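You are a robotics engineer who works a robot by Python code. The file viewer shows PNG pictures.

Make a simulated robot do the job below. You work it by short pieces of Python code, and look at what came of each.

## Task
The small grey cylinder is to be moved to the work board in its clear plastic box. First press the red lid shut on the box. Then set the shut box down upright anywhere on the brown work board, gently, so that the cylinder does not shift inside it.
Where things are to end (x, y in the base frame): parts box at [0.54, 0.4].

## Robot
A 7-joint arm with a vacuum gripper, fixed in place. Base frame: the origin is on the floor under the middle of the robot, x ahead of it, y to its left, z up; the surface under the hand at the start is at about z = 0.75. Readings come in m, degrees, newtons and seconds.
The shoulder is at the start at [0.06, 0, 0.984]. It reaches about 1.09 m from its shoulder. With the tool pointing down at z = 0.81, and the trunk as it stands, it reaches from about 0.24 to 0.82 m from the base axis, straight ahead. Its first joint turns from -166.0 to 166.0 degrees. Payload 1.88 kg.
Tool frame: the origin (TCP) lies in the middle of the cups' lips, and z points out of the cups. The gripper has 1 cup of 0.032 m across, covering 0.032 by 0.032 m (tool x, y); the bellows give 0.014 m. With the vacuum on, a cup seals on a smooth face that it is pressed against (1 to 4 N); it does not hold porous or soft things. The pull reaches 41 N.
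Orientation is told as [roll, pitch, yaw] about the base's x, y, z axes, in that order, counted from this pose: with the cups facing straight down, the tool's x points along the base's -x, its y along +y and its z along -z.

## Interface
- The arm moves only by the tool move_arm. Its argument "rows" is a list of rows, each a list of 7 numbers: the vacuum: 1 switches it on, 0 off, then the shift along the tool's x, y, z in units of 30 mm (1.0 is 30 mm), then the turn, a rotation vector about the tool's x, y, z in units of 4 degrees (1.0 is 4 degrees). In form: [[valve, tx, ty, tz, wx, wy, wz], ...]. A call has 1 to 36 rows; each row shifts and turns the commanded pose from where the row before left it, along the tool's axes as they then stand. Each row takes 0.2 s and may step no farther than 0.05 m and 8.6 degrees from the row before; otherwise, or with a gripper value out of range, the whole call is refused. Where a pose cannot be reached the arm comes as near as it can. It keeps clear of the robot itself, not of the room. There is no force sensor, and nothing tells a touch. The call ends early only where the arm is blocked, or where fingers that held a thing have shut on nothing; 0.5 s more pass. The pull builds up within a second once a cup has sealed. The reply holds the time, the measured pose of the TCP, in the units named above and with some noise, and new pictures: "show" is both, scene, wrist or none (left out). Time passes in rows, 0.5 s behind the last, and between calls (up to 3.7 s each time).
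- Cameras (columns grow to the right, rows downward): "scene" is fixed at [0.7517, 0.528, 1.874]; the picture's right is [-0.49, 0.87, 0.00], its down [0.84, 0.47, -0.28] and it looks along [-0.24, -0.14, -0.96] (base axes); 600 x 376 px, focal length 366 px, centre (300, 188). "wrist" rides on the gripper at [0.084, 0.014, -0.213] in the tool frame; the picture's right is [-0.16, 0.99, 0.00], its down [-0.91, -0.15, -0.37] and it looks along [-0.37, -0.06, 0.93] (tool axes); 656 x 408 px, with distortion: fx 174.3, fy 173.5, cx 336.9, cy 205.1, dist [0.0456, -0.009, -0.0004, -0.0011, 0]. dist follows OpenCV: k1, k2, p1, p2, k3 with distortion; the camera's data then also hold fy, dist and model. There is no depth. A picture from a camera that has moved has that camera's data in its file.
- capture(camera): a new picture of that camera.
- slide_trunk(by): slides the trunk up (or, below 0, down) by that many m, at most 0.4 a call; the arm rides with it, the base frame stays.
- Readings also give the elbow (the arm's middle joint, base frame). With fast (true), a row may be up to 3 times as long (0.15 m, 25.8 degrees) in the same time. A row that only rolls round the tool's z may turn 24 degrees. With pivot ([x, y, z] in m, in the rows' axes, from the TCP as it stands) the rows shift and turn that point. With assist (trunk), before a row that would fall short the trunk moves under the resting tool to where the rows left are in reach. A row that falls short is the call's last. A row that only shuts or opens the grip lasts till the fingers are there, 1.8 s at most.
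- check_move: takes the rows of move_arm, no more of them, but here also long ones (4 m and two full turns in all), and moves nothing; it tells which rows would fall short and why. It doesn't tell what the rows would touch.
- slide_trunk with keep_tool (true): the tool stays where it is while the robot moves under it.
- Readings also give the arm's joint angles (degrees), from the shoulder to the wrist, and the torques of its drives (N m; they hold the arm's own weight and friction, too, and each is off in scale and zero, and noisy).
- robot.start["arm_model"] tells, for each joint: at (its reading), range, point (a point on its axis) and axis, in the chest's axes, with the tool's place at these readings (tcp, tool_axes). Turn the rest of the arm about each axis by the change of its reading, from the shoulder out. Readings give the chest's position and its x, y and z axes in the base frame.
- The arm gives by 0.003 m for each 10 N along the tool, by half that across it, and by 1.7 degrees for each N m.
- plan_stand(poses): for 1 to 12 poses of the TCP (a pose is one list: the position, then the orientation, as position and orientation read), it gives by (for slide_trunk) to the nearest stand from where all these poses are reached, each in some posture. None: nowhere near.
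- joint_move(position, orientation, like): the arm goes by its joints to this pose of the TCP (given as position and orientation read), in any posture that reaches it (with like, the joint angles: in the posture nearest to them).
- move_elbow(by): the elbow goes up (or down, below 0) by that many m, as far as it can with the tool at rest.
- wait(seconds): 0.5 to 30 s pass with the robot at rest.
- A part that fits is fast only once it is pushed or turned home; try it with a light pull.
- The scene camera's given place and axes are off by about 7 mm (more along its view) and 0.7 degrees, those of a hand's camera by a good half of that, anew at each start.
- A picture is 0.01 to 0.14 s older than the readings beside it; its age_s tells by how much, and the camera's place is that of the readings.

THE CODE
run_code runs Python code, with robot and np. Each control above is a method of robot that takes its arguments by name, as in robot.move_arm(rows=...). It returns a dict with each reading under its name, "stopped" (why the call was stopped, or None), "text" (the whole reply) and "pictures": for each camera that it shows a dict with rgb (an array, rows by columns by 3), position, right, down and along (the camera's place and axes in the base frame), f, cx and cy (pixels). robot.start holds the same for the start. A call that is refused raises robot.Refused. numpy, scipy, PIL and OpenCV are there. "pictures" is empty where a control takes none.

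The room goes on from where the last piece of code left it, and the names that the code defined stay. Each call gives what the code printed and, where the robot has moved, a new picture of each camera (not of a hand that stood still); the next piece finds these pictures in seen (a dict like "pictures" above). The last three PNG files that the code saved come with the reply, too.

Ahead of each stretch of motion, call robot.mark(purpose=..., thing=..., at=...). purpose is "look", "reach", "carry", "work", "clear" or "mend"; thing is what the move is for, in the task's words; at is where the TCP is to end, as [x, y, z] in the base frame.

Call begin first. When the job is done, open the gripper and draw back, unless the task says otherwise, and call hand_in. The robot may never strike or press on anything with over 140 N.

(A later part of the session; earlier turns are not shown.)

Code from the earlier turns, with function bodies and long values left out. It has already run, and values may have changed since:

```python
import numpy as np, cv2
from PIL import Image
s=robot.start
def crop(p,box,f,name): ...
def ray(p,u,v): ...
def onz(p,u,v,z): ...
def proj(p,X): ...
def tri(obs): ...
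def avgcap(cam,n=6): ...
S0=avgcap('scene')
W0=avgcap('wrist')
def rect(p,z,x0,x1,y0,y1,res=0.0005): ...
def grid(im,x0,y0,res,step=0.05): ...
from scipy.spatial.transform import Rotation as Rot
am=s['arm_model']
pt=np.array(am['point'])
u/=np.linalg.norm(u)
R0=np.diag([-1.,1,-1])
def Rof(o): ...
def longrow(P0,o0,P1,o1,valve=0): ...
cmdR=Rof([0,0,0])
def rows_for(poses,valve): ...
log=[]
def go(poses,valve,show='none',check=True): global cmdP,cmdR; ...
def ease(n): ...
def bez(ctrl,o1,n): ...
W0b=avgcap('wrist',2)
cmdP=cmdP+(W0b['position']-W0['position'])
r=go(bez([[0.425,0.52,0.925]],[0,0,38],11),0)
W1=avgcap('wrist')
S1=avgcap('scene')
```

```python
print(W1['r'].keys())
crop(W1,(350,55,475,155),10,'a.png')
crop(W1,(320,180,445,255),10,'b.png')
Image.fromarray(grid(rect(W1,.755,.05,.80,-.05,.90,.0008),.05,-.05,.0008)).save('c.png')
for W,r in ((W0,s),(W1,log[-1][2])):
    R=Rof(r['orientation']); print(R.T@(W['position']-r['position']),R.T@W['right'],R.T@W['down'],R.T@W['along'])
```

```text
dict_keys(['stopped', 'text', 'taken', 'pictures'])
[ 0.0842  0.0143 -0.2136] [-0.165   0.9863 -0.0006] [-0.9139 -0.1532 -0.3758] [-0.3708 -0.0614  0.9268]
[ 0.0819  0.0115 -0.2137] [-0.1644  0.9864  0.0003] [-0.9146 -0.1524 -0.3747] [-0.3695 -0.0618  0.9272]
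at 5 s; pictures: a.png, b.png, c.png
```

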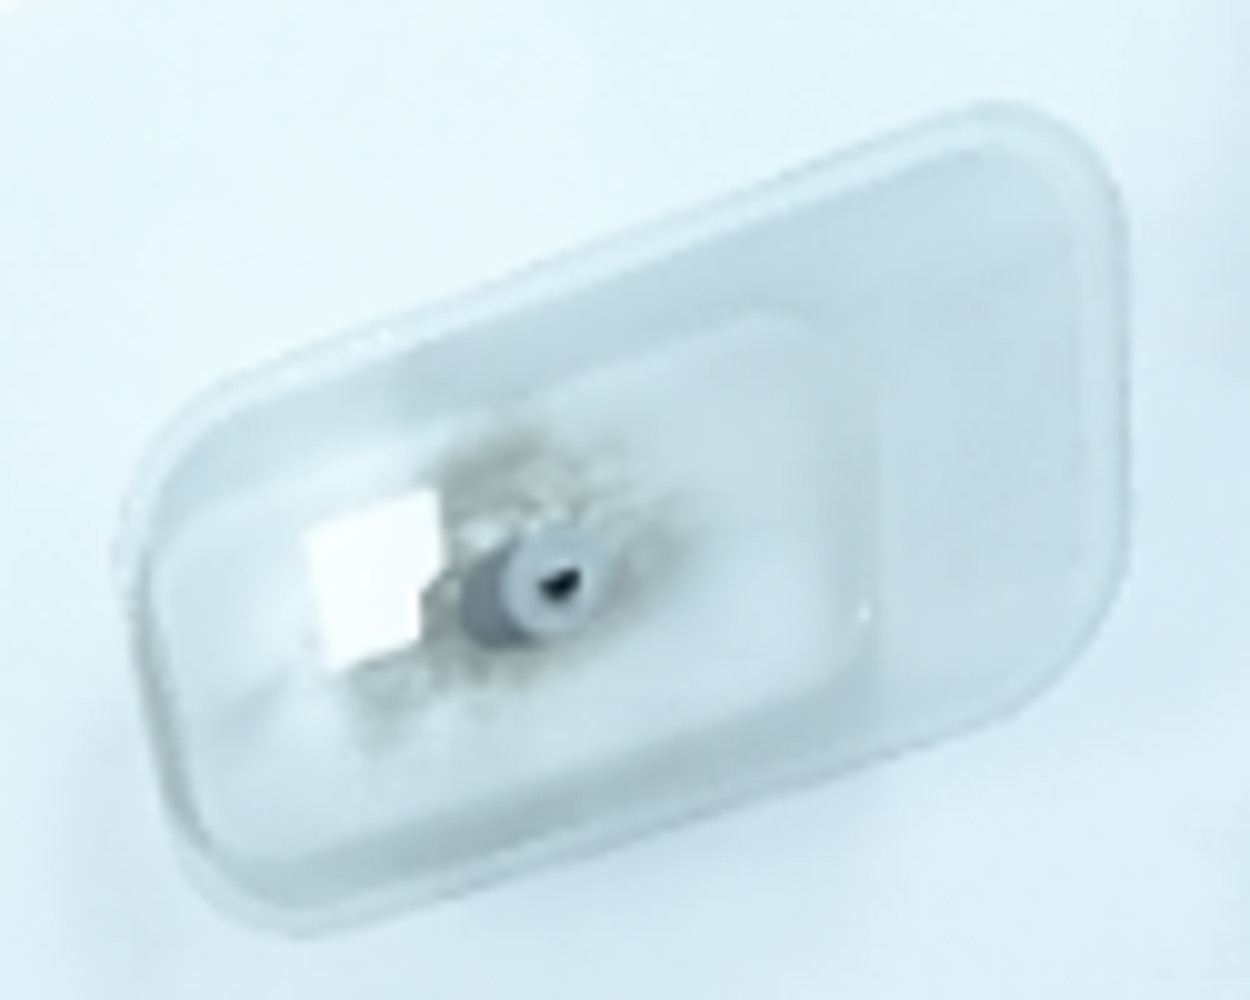

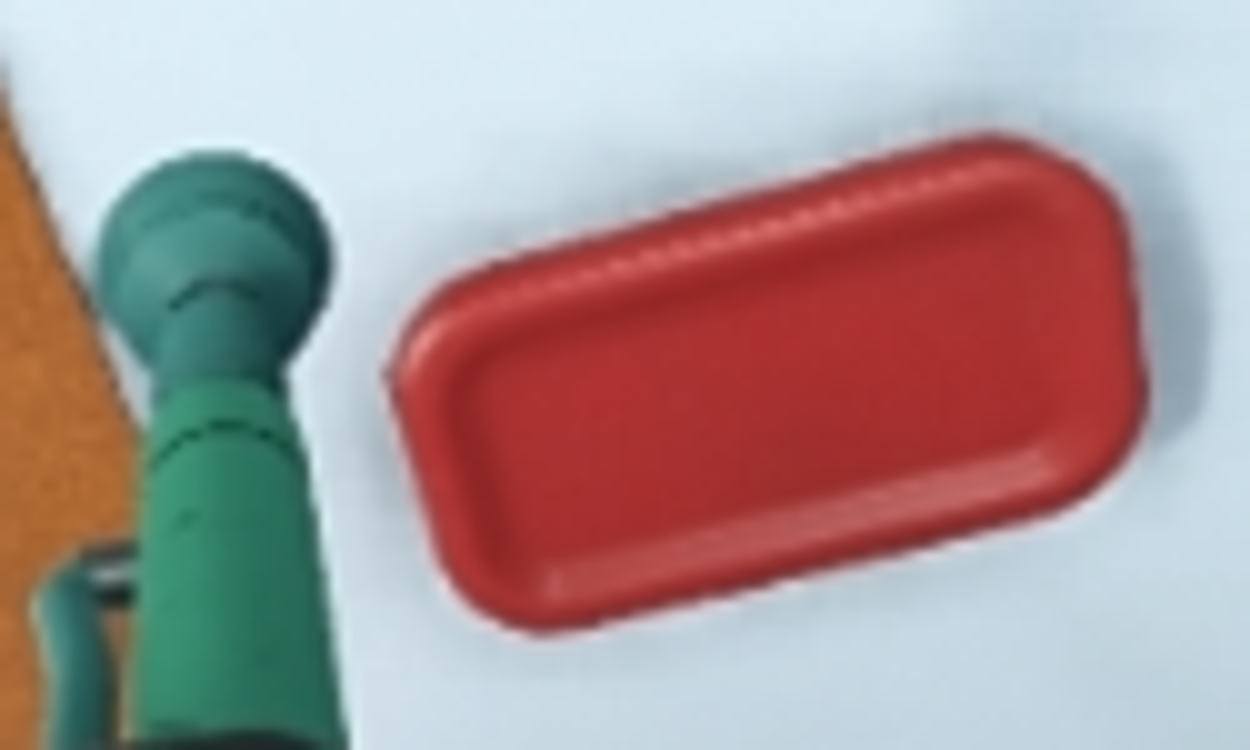

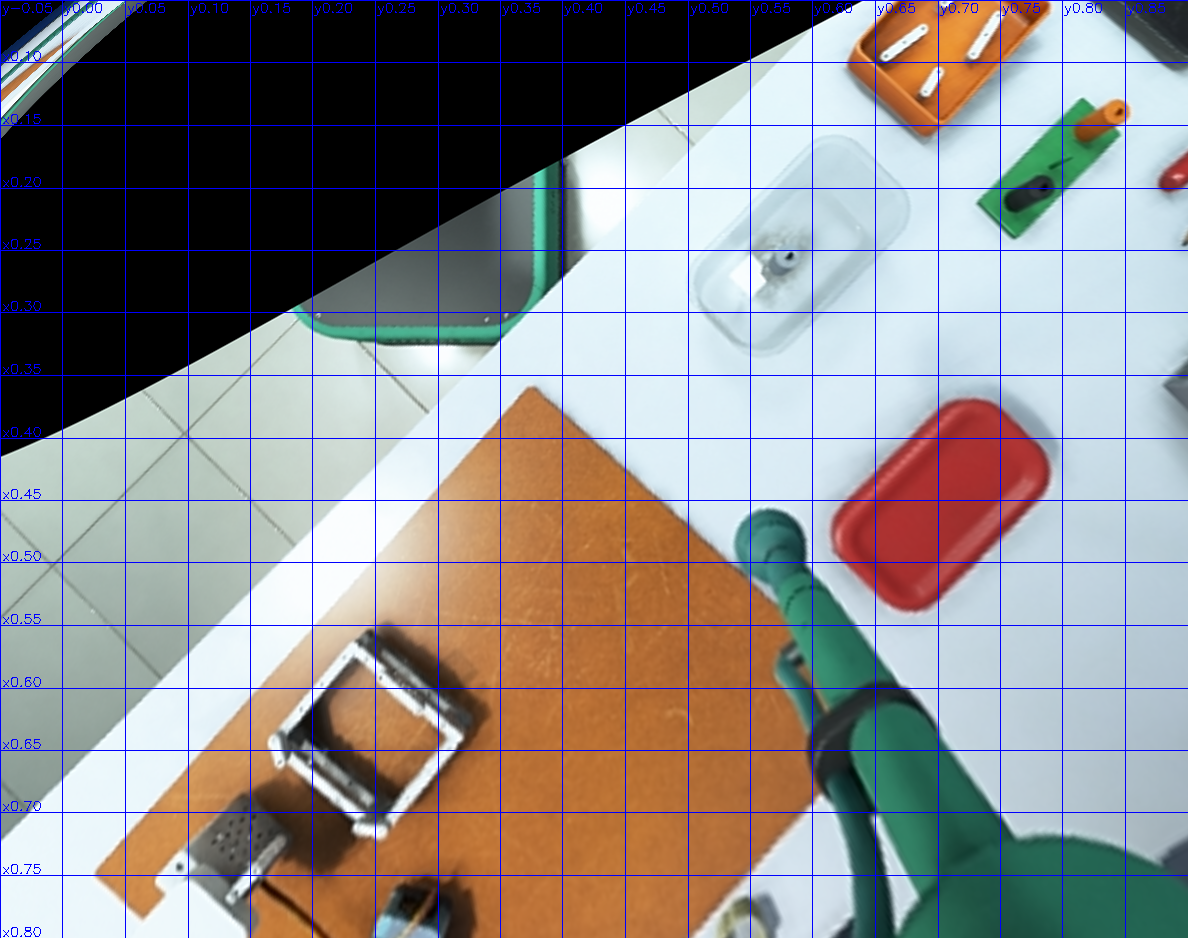

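```python
from scipy.optimize import least_squares
from scipy.ndimage import map_coordinates, gaussian_filter1d
# nominal mount
Cm=np.array([[-0.1647,0.9863,0.0],[-0.9144,-0.1527,-0.3749],[-0.3698,-0.0617,0.9271]]).T
U_,_,V_=np.linalg.svd(Cm); Cm=U_@V_; tm=np.array([0.0840,0.0140,-0.2134])
def camR(p):
    M=np.c_[p['right'],p['down'],p['along']];U_,_,V_=np.linalg.svd(M);return U_@V_
def toolpose(p):
    R=camR(p)@Cm.T; return p['position']-R@tm,R
def ori(R): return Rot.from_matrix(R@R0.T).as_euler('xyz',degrees=True)
def corr(p,c):
    q=dict(p);M=camR(p); q['position']=p['position']+M@c[3:6]; M=M@Rot.from_rotvec(c[:3]).as_matrix()
    q['right'],q['down'],q['along']=M.T; return q
for W in (W0,W0b,W1): P,R=toolpose(W); print(P,ori(R))
def lum(p): return p['rgbf']@np.array([.299,.587,.114])
def edge(img,pt,n,rad=2.5,sign=0):
    t=np.arange(-rad,rad+.01,.1); q=pt[None]+t[:,None]*n[None]; tg=np.array([-n[1],n[0]])
    v=np.mean([map_coordinates(img,[(q+a*tg)[:,1]-.5,(q+a*tg)[:,0]-.5],order=1,mode='nearest') for a in(-1,-.5,0,.5,1)],0)
    g=gaussian_filter1d(v,5,order=1,mode='nearest')*10; g=np.abs(g) if sign==0 else g*sign
    i=np.argmax(g); return pt+t[i]*n,g[i]
def trace(p,a,b,n=12,rad=3,z=.75):
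    A,B=onz(p,*a,z),onz(p,*b,z); out=[]; img=lum(p)
    for t in np.linspace(0,1,n):
        X=A+(B-A)*t; q=proj(p,[X,X+(B-A)*1e-3]); d=q[1]-q[0]; d/=np.linalg.norm(d)
        out.append(edge(img,q[0],np.array([-d[1],d[0]]),rad)[0])
    return np.array(out)
def overlay(p,sets,box,f,name,stretch=None):
    a=p['rgbf']
    if stretch: a=(a-stretch[0])*255/(stretch[1]-stretch[0])
    im=Image.fromarray(np.clip(a,0,255).astype(np.uint8)).crop(box); im=np.array(im.resize((im.width*f,im.height*f),Image.BICUBIC))
    cols=[(255,0,255),(0,0,255),(0,200,0),(255,255,0),(0,255,255)]
    for k,S in enumerate(sets):
        for q in S: cv2.circle(im,(int((q[0]-box[0])*f),int((q[1]-box[1])*f)),2 if f<5 else 1,cols[k%5],-1)
    Image.fromarray(im).save(name)
V={'S0':S0,'W0':W0,'W1':W1}
L={'tfront':[('S0',(20,216),(130,189)),('S0',(350,132.5),(440,109.5)),('W0',(200,358),(252,286)),('W0',(290,233),(420,46)),('W1',(10,177),(230,99)),('W1',(345,56),(470,7))],
'bnear':[('S0',(156,205),(307,156.5)),('W0',(292,264),(325,215)),('W0',(342,190),(368,151)),('W1',(74,194),(279,112))],
'bright':[('S0',(314,160),(354,267)),('W0',(377,149),(464,208)),('W1',(289,115),(325,198))],
'bfar':[('S0',(350,274.5),(225,319)),('W0',(464,216.5),(395,285)),('W1',(315,272),(220,299))],
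'bleft':[('S0',(151,211),(171,297)),('W0',(293,270),(315,281)),('W1',(71,199),(86,215)),('W1',(120,248),(160,290))]}
LP={k:[(c,trace(V[c],a,b)) for c,a,b in v] for k,v in L.items()}
for c,nm in zip(V,'abc'):
    overlay(V[c],[np.vstack([q for cc,q in v if cc==c]) for v in LP.values()],(0,0,V[c]['rgb'].shape[1],V[c]['rgb'].shape[0]),3,nm+'.png')
```

```text
[0.4029 0.2585 1.0722] [ 0.0254  0.0382 -0.0186]
[0.4032 0.2578 1.0715] [-0.1514  0.0978  0.0368]
[0.4251 0.5209 0.9258] [ 0.0867 -0.1811 37.7151]
at 5 s; pictures: a.png, b.png, c.png
```

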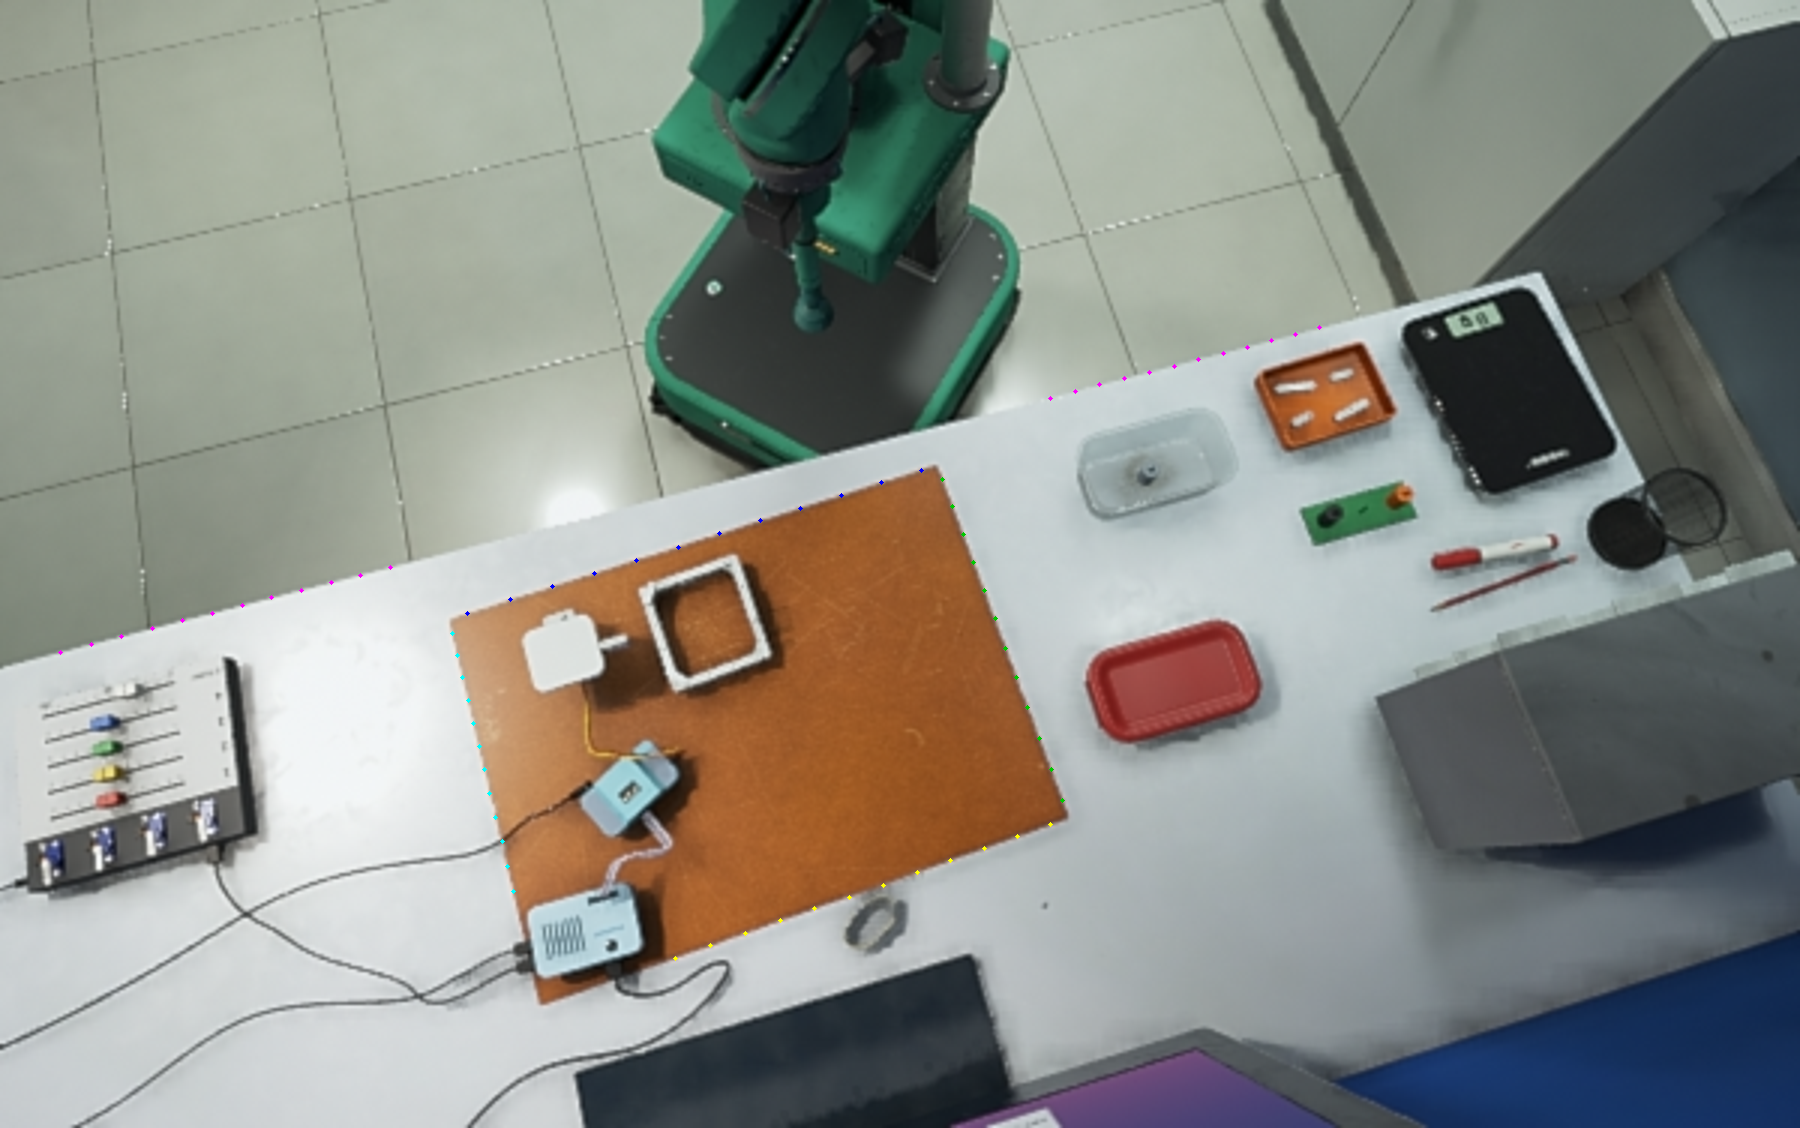

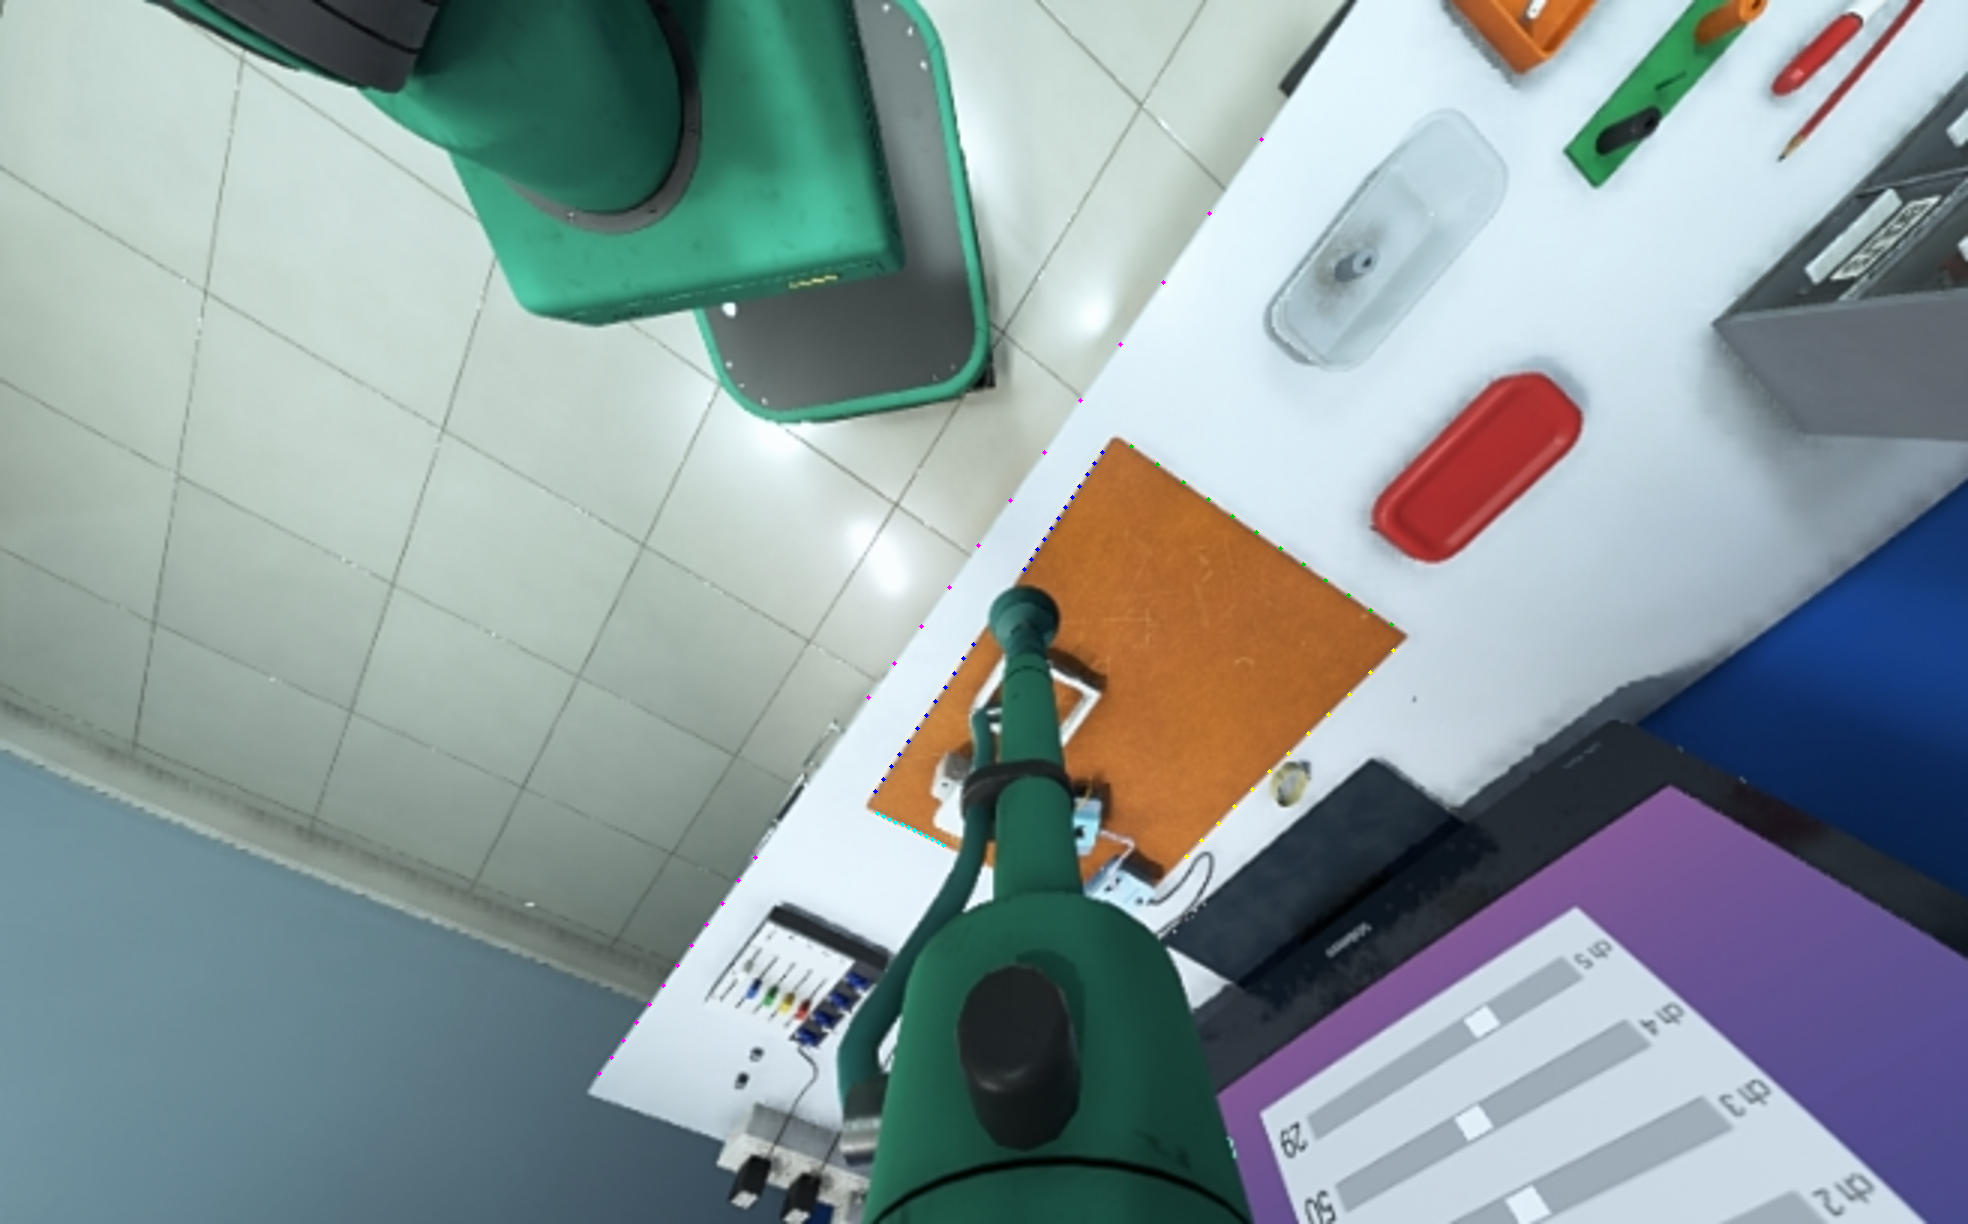

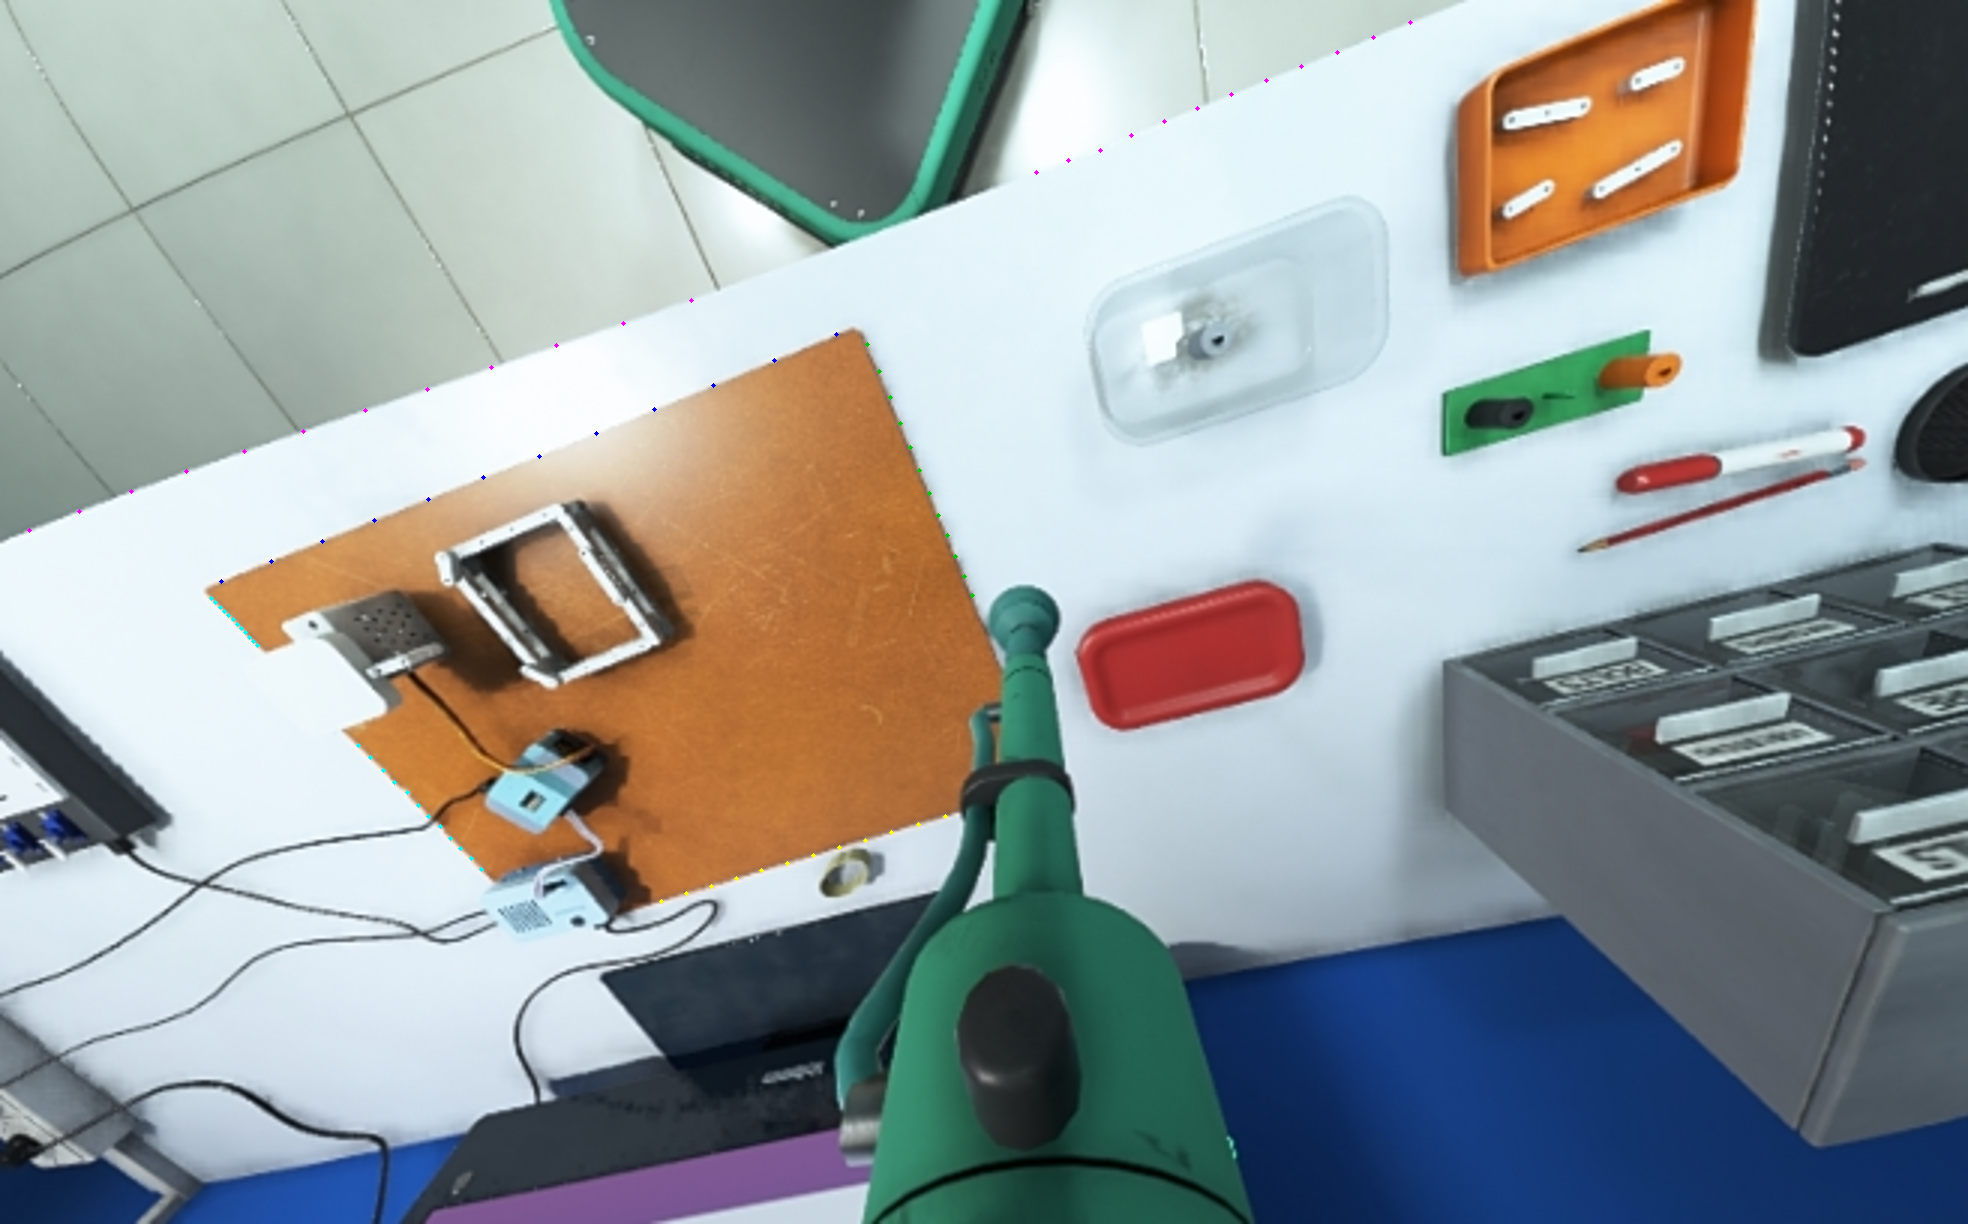

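```python
fl={'S0':[(385,407),(133,467),(350,199),(110,253),(580,147),(1085,234),(1299,181),(93,62),(319,13),(627,346)],
'W0':[(897,502),(810,641),(735,754),(641,546),(581,677),(444,436),(394,586),(1003,333),(1141,105),(204,294),(177,478),(154,623),(352,712),(525,785)],
'W1':[(349,116),(134,209)]}
FL=[]
O=onz(S0,627/3,346/3,0)[:2]; e1=onz(S0,385/3,407/3,0)[:2]-O; print(O,e1,np.linalg.norm(e1))
e2=np.array([-e1[1],e1[0]])
for c,v in fl.items():
    for q in v:
        q=np.array(q)/3; X=onz(V[c],*q,0)[:2]; ij=np.linalg.solve(np.c_[e1,e2],X-O); FL.append((c,q,np.round(ij))); print(c,ij.round(2),end='; ')
PT={'pencil':{'S0':(1432/3,610/3),'W0':(1779/3,160/3),'W1':(1578/3,551/3)},
'cyl':{'S0':(345+540/14,125+440/14),'W0':(410+453/10,25+620/10),'W1':(350+556/10,55+582/10)},
'blk':{'S0':(1332/3,512/3),'W0':(1644/3,123/3),'W1':(1517/3,412/3)},
'org':{'S0':(1404/3,493/3),'W1':(1663/3,370/3)},
'arc':{'S0':(916/3,734/3),'W0':(1247/3,659/3),'W1':(875/3,710/3)}}
# cup outline and tube edges (wrist)
img=lum(W1); cup=[]
for a in np.radians(np.arange(-170,-5,12)):
    n=np.array([np.cos(a),np.sin(a)]); cup.append(edge(img,np.array([341.5,206.3])+11.5*n,n,2,1)[0])
cup=np.array(cup)
def redness(p): a=p['rgbf']; return a[...,0]-a[...,1]
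imgr=W1['rgbf'][...,0]
tube=[]
for v_,ul,ur in ((226,333.5,351),(232,333.3,352),(246,333,353.5),(250,333,354),(275,332,359),(285,331.7,360),(294,331.5,361)):
    tube.append((edge(imgr,np.array([ul,v_]),np.array([-1.,0]),2,1)[0],edge(imgr,np.array([ur,v_]),np.array([1.,0]),2,1)[0]))
print(np.array(tube).reshape(-1,4))
overlay(W1,[cup,np.array(tube).reshape(-1,2)],(280,185,420,408),5,'a.png')
crop(S0,(255,85,290,120),20,'b.png'); crop(S1,(337,160,372,195),20,'c.png')
```

```text
[ 0.1612 -0.392 ] [ 0.3235 -0.3222] 0.45655600220882775
S0 [ 1. -0.]; S0 [ 2.01 -0.02]; S0 [ 1.   -1.01]; S0 [ 2.01 -1.02]; S0 [-0. -1.]; S0 [-1.98  0.02]; S0 [-2.95  0.02]; S0 [ 2.01 -2.03]; S0 [ 1.   -2.02]; S0 [0. 0.]; W0 [-0.04  1.06]; W0 [0.96 1.07]; W0 [1.95 1.05]; W0 [0.97 0.07]; W0 [1.94 0.09]; W0 [ 0.98 -0.88]; W0 [ 1.94 -0.89]; W0 [-1.01  1.07]; W0 [-1.99  1.07]; W0 [ 0.95 -1.87]; W0 [ 1.94 -1.87]; W0 [ 2.91 -1.88]; W0 [ 2.92 -0.9 ]; W0 [2.91 0.08]; W1 [0.92 0.1 ]; W1 [1.88 0.1 ]; [[334.7 226.  350.9 226. ]
 [334.2 232.  351.9 232. ]
 [333.9 246.  353.7 246. ]
 [333.8 250.  354.1 250. ]
 [333.4 275.  358.  275. ]
 [331.3 285.  359.2 285. ]
 [331.1 294.  360.9 294. ]]
at 5 s; pictures: a.png, b.png, c.png
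```

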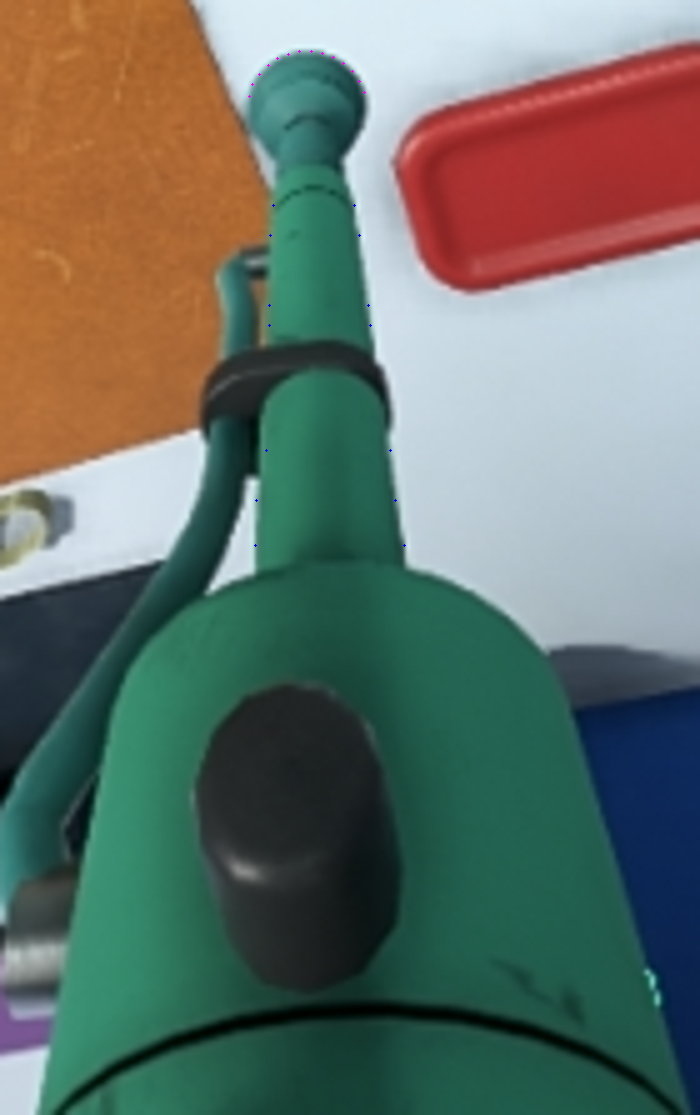

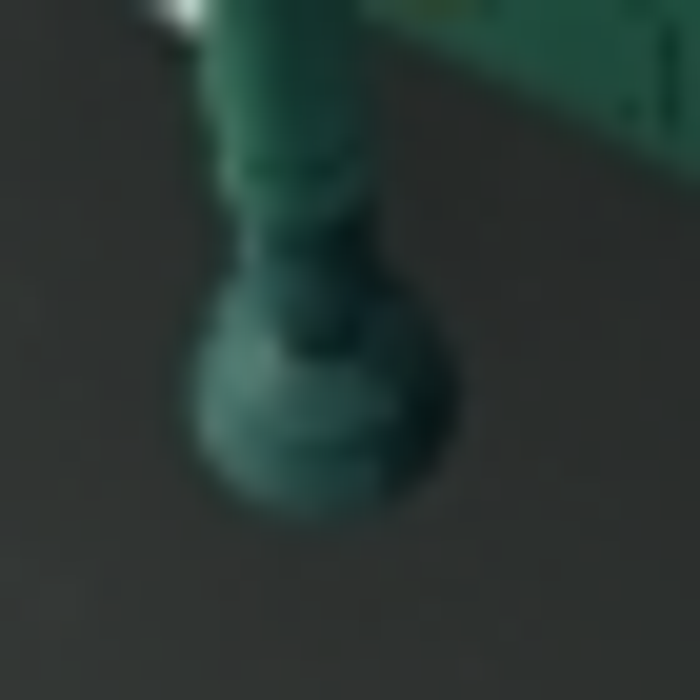

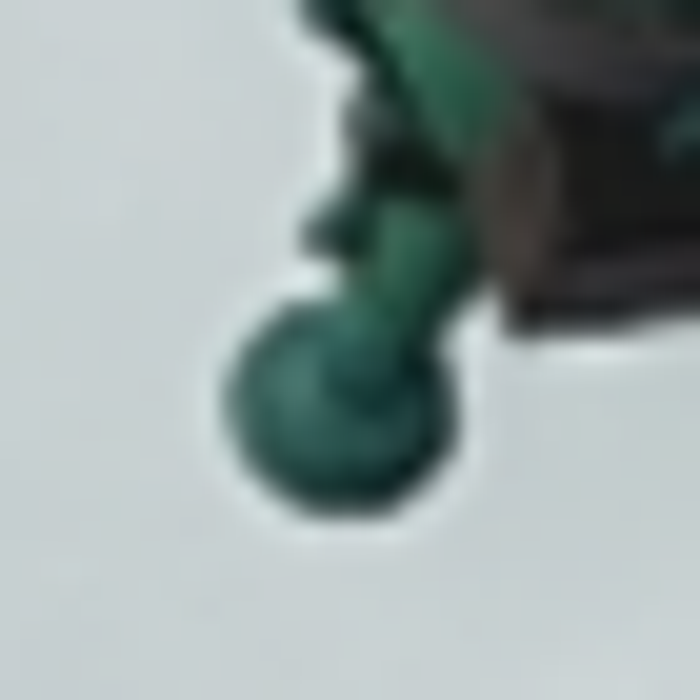

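```python
tube=[tube[i] for i in (0,1,2,3,5,6)]
cupS=[(W0,(255+323/20,85+400/20)),(W1,(337+341/20,160+408/20))]
def rays(p,Q):
    Q=np.atleast_2d(np.array(Q,float))
    if 'dist' in p:
        K=np.array([[p['f'],0,p['cx']],[0,p['fy'],p['cy']],[0,0,1]])
        xy=cv2.undistortPointsIter(Q[:,None,:],K,np.array(p['dist']),None,None,(3,30,1e-10))[:,0]
    else: xy=(Q-[p['cx'],p['cy']])/p['f']
    d=p['along']+xy[:,:1]*p['right']+xy[:,1:]*p['down']; return d/np.linalg.norm(d,axis=1)[:,None]
def lineres(p,Q,A,d):
    n=np.cross(A-p['position'],d); n/=np.linalg.norm(n); return rays(p,Q)@n*p['f']
def unpack(x):
    return dict(cw=x[:6],cs=x[6:12],zt=x[12],zb=x[13],tl=x[14:16],bd=x[16:21],fl=x[21:25],rc=x[25],pts=x[26:26+3*len(PT)].reshape(-1,3),pv=x[26+3*len(PT):].reshape(-1,6))
def res(x,parts=False):
    u_=unpack(x); C={k:corr(p,u_['cw'] if k[0]=='W' else u_['cs']) for k,p in V.items()}; out={}
    for k,c in zip([k for k in V if k[0]=='W'],u_['pv']): C[k]=corr(C[k],c)
    out['prior']=np.r_[u_['cw'][:3]/np.radians(.5),u_['cw'][3:]/.004,u_['cs'][:3]/np.radians(.7),u_['cs'][3:]/[.007,.007,.012],(u_['zt']-.75)/.01,(u_['zb']-u_['zt']-.003)/.003,(u_['rc']-.016)/.0005]
    out['pv']=(u_['pv']/np.r_[[np.radians(.05)]*3,[.0004]*3]).ravel()
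    a,dd=u_['tl']; n=np.array([np.cos(a),np.sin(a),0]); lines={'tfront':(n*dd+[0,0,u_['zt']],np.array([-n[1],n[0],0]))}
    a=u_['bd'][0]; n=np.array([np.cos(a),np.sin(a),0]); t=np.array([-n[1],n[0],0]); Z=np.array([0,0,u_['zb']])
    lines.update(bnear=(n*u_['bd'][1]+Z,t),bfar=(n*u_['bd'][2]+Z,t),bright=(t*u_['bd'][3]+Z,n),bleft=(t*u_['bd'][4]+Z,n))
    for k,v in LP.items(): out[k]=np.concatenate([lineres(C[c],Q,*lines[k]) for c,Q in v])/.6
    O=u_['fl'][:2];e1=u_['fl'][2:];e2=np.array([-e1[1],e1[0]])
    out['floor']=np.concatenate([proj(C[c],np.r_[O+ij[0]*e1+ij[1]*e2,0])[0]-q for c,q,ij in FL])/.4
    out['pts']=np.concatenate([proj(C[c],X)[0]-q for X,ob in zip(u_['pts'],PT.values()) for c,q in ob.items()])/.6
    P,R=toolpose(W1); Cw=corr(W1,u_['cw']); d=rays(Cw,cup)@R; o=R.T@(Cw['position']-P); X=o+d*(-o[2]/d[:,2:])
    out['cup']=(np.linalg.norm(X[:,:2],axis=1)-u_['rc'])/.0007
    out['tube']=np.array([lineres(Cw,np.array(t_),P,R[:,2]).mean() for t_ in tube])/.4
    out['cupS']=np.concatenate([proj(C['S0'],toolpose(W)[0])[0]-q for W,q in cupS])/.4
    return out if parts else np.concatenate(list(out.values()))
def solve():
    a=np.radians(48)
    x0=np.r_[np.zeros(12),.75,.753,np.radians(45),.46,a,.505,.89,-.025,-.56,O,e1,.016,np.concatenate([tri([(V[c],*q) for c,q in ob.items()])[0] for ob in PT.values()]),np.zeros(6*sum(k[0]=='W' for k in V))]
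    f=least_squares(res,x0,x_scale='jac'); f=least_squares(res,f.x,loss='soft_l1',x_scale='jac')
    sd=np.sqrt(np.diag(np.linalg.inv(f.jac.T@f.jac))); U=unpack(f.x); D=unpack(sd)
    for k in U: print(k,np.round(U[k],4),'+-',np.round(D[k],4) if k not in('pts','pv') else '')
    print({k:round(float(np.sqrt(np.mean(v**2))),2) for k,v in res(f.x,True).items()})
    return U
U=solve(); print(np.degrees(U['cw'][:3]),np.degrees(U['cs'][:3]))
```

```text
cw [ 0.0084 -0.0052  0.001  -0.005  -0.0009 -0.009 ] +- [0.0018 0.0016 0.0029 0.0004 0.0006 0.0015]
cs [-0.0039  0.0132 -0.001  -0.0061  0.0014 -0.0054] +- [0.0016 0.0016 0.003  0.0019 0.0017 0.0028]
zt 0.7473 +- 0.002
zb 0.7538 +- 0.0017
tl [0.7827 0.461 ] +- [0.0032 0.0008]
bd [ 0.8376  0.5056  0.9043 -0.0199 -0.5607] +- [0.0035 0.0008 0.0012 0.0022 0.0028]
fl [ 0.1611 -0.3672  0.3195 -0.32  ] +- [0.0035 0.0023 0.0012 0.0011]
rc 0.0161 +- 0.0003
pts [[0.2416 0.8972 0.7516]
 [0.2566 0.5668 0.7828]
 [0.2058 0.7551 0.7848]
 [0.1486 0.8142 0.7825]
 [0.6207 0.4844 0.7547]] +- 
pv [[-0.0002  0.0003  0.0001  0.0002 -0.0001  0.0001]
 [ 0.0004 -0.0002 -0.     -0.0002 -0.     -0.0001]] +- 
{'prior': 0.89, 'pv': 0.29, 'tfront': 0.24, 'bnear': 0.16, 'bright': 0.25, 'bfar': 0.16, 'bleft': 0.17, 'floor': 1.06, 'pts': 0.41, 'cup': 0.15, 'tube': 0.63, 'cupS': 0.47}
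[ 0.4797 -0.2952  0.0583] [-0.2229  0.7552 -0.0578]
at 5 s; pictures: none, as the robot has not moved
```

```python
def cams(): return {k:corr(p,U['cw'] if k[0]=='W' else U['cs']) for k,p in V.items()}
C=cams()
def rr(cx,cy,th,a,b,r,z,nl=14,ns=6,nc=5):
    # a: half short (along th), b: half long
    P=[]
    for sx,sy,a0 in ((1,1,0),(-1,1,90),(-1,-1,180),(1,-1,270)):
        c=np.array([sx*(a-r),sy*(b-r)])
        for t in np.radians(a0+np.linspace(0,90,nc+1)[:-1]): P.append(c+r*np.array([np.cos(t),np.sin(t)]))
        t=np.radians(a0+90); st=c+r*np.array([np.cos(t),np.sin(t)]); d=np.array([-np.sin(t),np.cos(t)])
        Ln,n=(2*(a-r),ns) if a0 in(0,180) else (2*(b-r),nl)
        for k in range(n): P.append(st+d*Ln*k/n)
    P=np.array(P); c,s_=np.cos(th),np.sin(th)
    return np.c_[cx+c*P[:,0]-s_*P[:,1],cy+s_*P[:,0]+c*P[:,1],np.full(len(P),z)]
def sdf(X,cx,cy,th,a,b,r):
    c,s_=np.cos(th),np.sin(th); x=X[:,0]-cx;y=X[:,1]-cy
    q=np.c_[np.abs(c*x+s_*y)-(a-r),np.abs(-s_*x+c*y)-(b-r)]
    return np.linalg.norm(np.maximum(q,0),axis=1)+np.minimum(q.max(1),0)-r
def onzs(p,Q,z):
    d=rays(p,Q); return p['position']+d*((z-p['position'][2])/d[:,2:])
def lidedge(p,seed):
    a=p['rgbf']; m=((a[...,0]-a[...,1]>45)&(a[...,1]-a[...,2]<25)).astype(np.uint8)
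    n,lab=cv2.connectedComponents(m); m=(lab==lab[int(seed[1]),int(seed[0])]).astype(np.uint8)
    ct=max(cv2.findContours(m,cv2.RETR_EXTERNAL,cv2.CHAIN_APPROX_NONE)[0],key=len)[:,0].astype(float)+.5
    sm=gaussian_filter1d(ct,2,axis=0,mode='wrap'); tg=np.roll(sm,-1,0)-np.roll(sm,1,0); tg/=np.linalg.norm(tg,axis=1)[:,None]
    out=[]; img=lum(p)
    for q,t in zip(sm[::2],tg[::2]):
        n=np.array([-t[1],t[0]]); e,g=edge(img,q+n*.5,n,2,1)
        if g>20: out.append(e)
    return np.array(out)
LE={k:lidedge(C[k],proj(C[k],[.446,.69,.755])[0]) for k in C}
def lidres(x,keys):
    return np.concatenate([np.minimum(sdf(onzs(C[k],LE[k],x[6]),*x[:6]),sdf(onzs(C[k],LE[k],x[7]),*x[:6])) for k in keys]+[[(x[6]-U['zt'])*.5]])/.001
f=least_squares(lidres,[.446,.69,np.radians(50),.05,.087,.025,.75,.76],args=(list(C),),loss='soft_l1',x_scale='jac'); lid=f.x
print('lid',lid,np.degrees(lid[2]),np.std(f.fun),'r',np.hypot(lid[0]-.06,lid[1]))
BE={'W1':np.array([(112,540),(125,480),(160,420),(220,378),(400,308),(600,240),(800,163),(940,110),(1000,100),(1070,125),(1118,185),(1130,300),(1132,450),(1130,560),(1105,635),(1040,700),(950,738),(750,803),(550,870),(400,918),(310,938),(240,920),(180,865)])/10+[350,55],
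'W0':np.array([(610,170),(670,122),(725,113),(780,140),(850,215),(915,295),(928,360),(900,450),(800,565),(650,725),(500,890),(420,970),(350,988)])/10+[410,25],
'S0':np.array([(205,330),(260,275),(400,238),(600,185),(760,150),(850,180),(905,280),(950,410),(920,480)])/14+[345,125]}
def boxres(x,keys): return np.concatenate([sdf(onzs(C[k],BE[k],x[6]),*x[:6]) for k in keys])/.001
f=least_squares(boxres,[.256,.567,np.radians(46),.045,.08,.02,.81],args=(list(BE),),loss='soft_l1',x_scale='jac'); box=f.x
print('box',box,np.degrees(box[2]),np.std(f.fun))
overlay(W1,[proj(C['W1'],rr(*box)),proj(C['W1'],rr(*lid[:7])),proj(C['W1'],rr(*lid[:6],lid[7]))],(340,55,480,255),6,'a.png')
overlay(W0,[proj(C['W0'],rr(*box)),proj(C['W0'],rr(*lid[:7])),proj(C['W0'],rr(*lid[:6],lid[7]))],(405,25,540,200),7,'b.png')
overlay(S0,[proj(C['S0'],rr(*box)),proj(C['S0'],rr(*lid[:7])),proj(C['S0'],rr(*lid[:6],lid[7]))],(345,125,435,260),9,'c.png')
```

```text
lid [0.4479 0.6873 0.7821 0.0487 0.0853 0.0312 0.7597 0.7746] 44.81158851183304 0.6061953199700878 r 0.7892445230621263
box [0.2558 0.5669 0.7771 0.0456 0.0815 0.0263 0.8089] 44.52723096009326 0.7144298710519998
at 5 s; pictures: a.png, b.png, c.png
```

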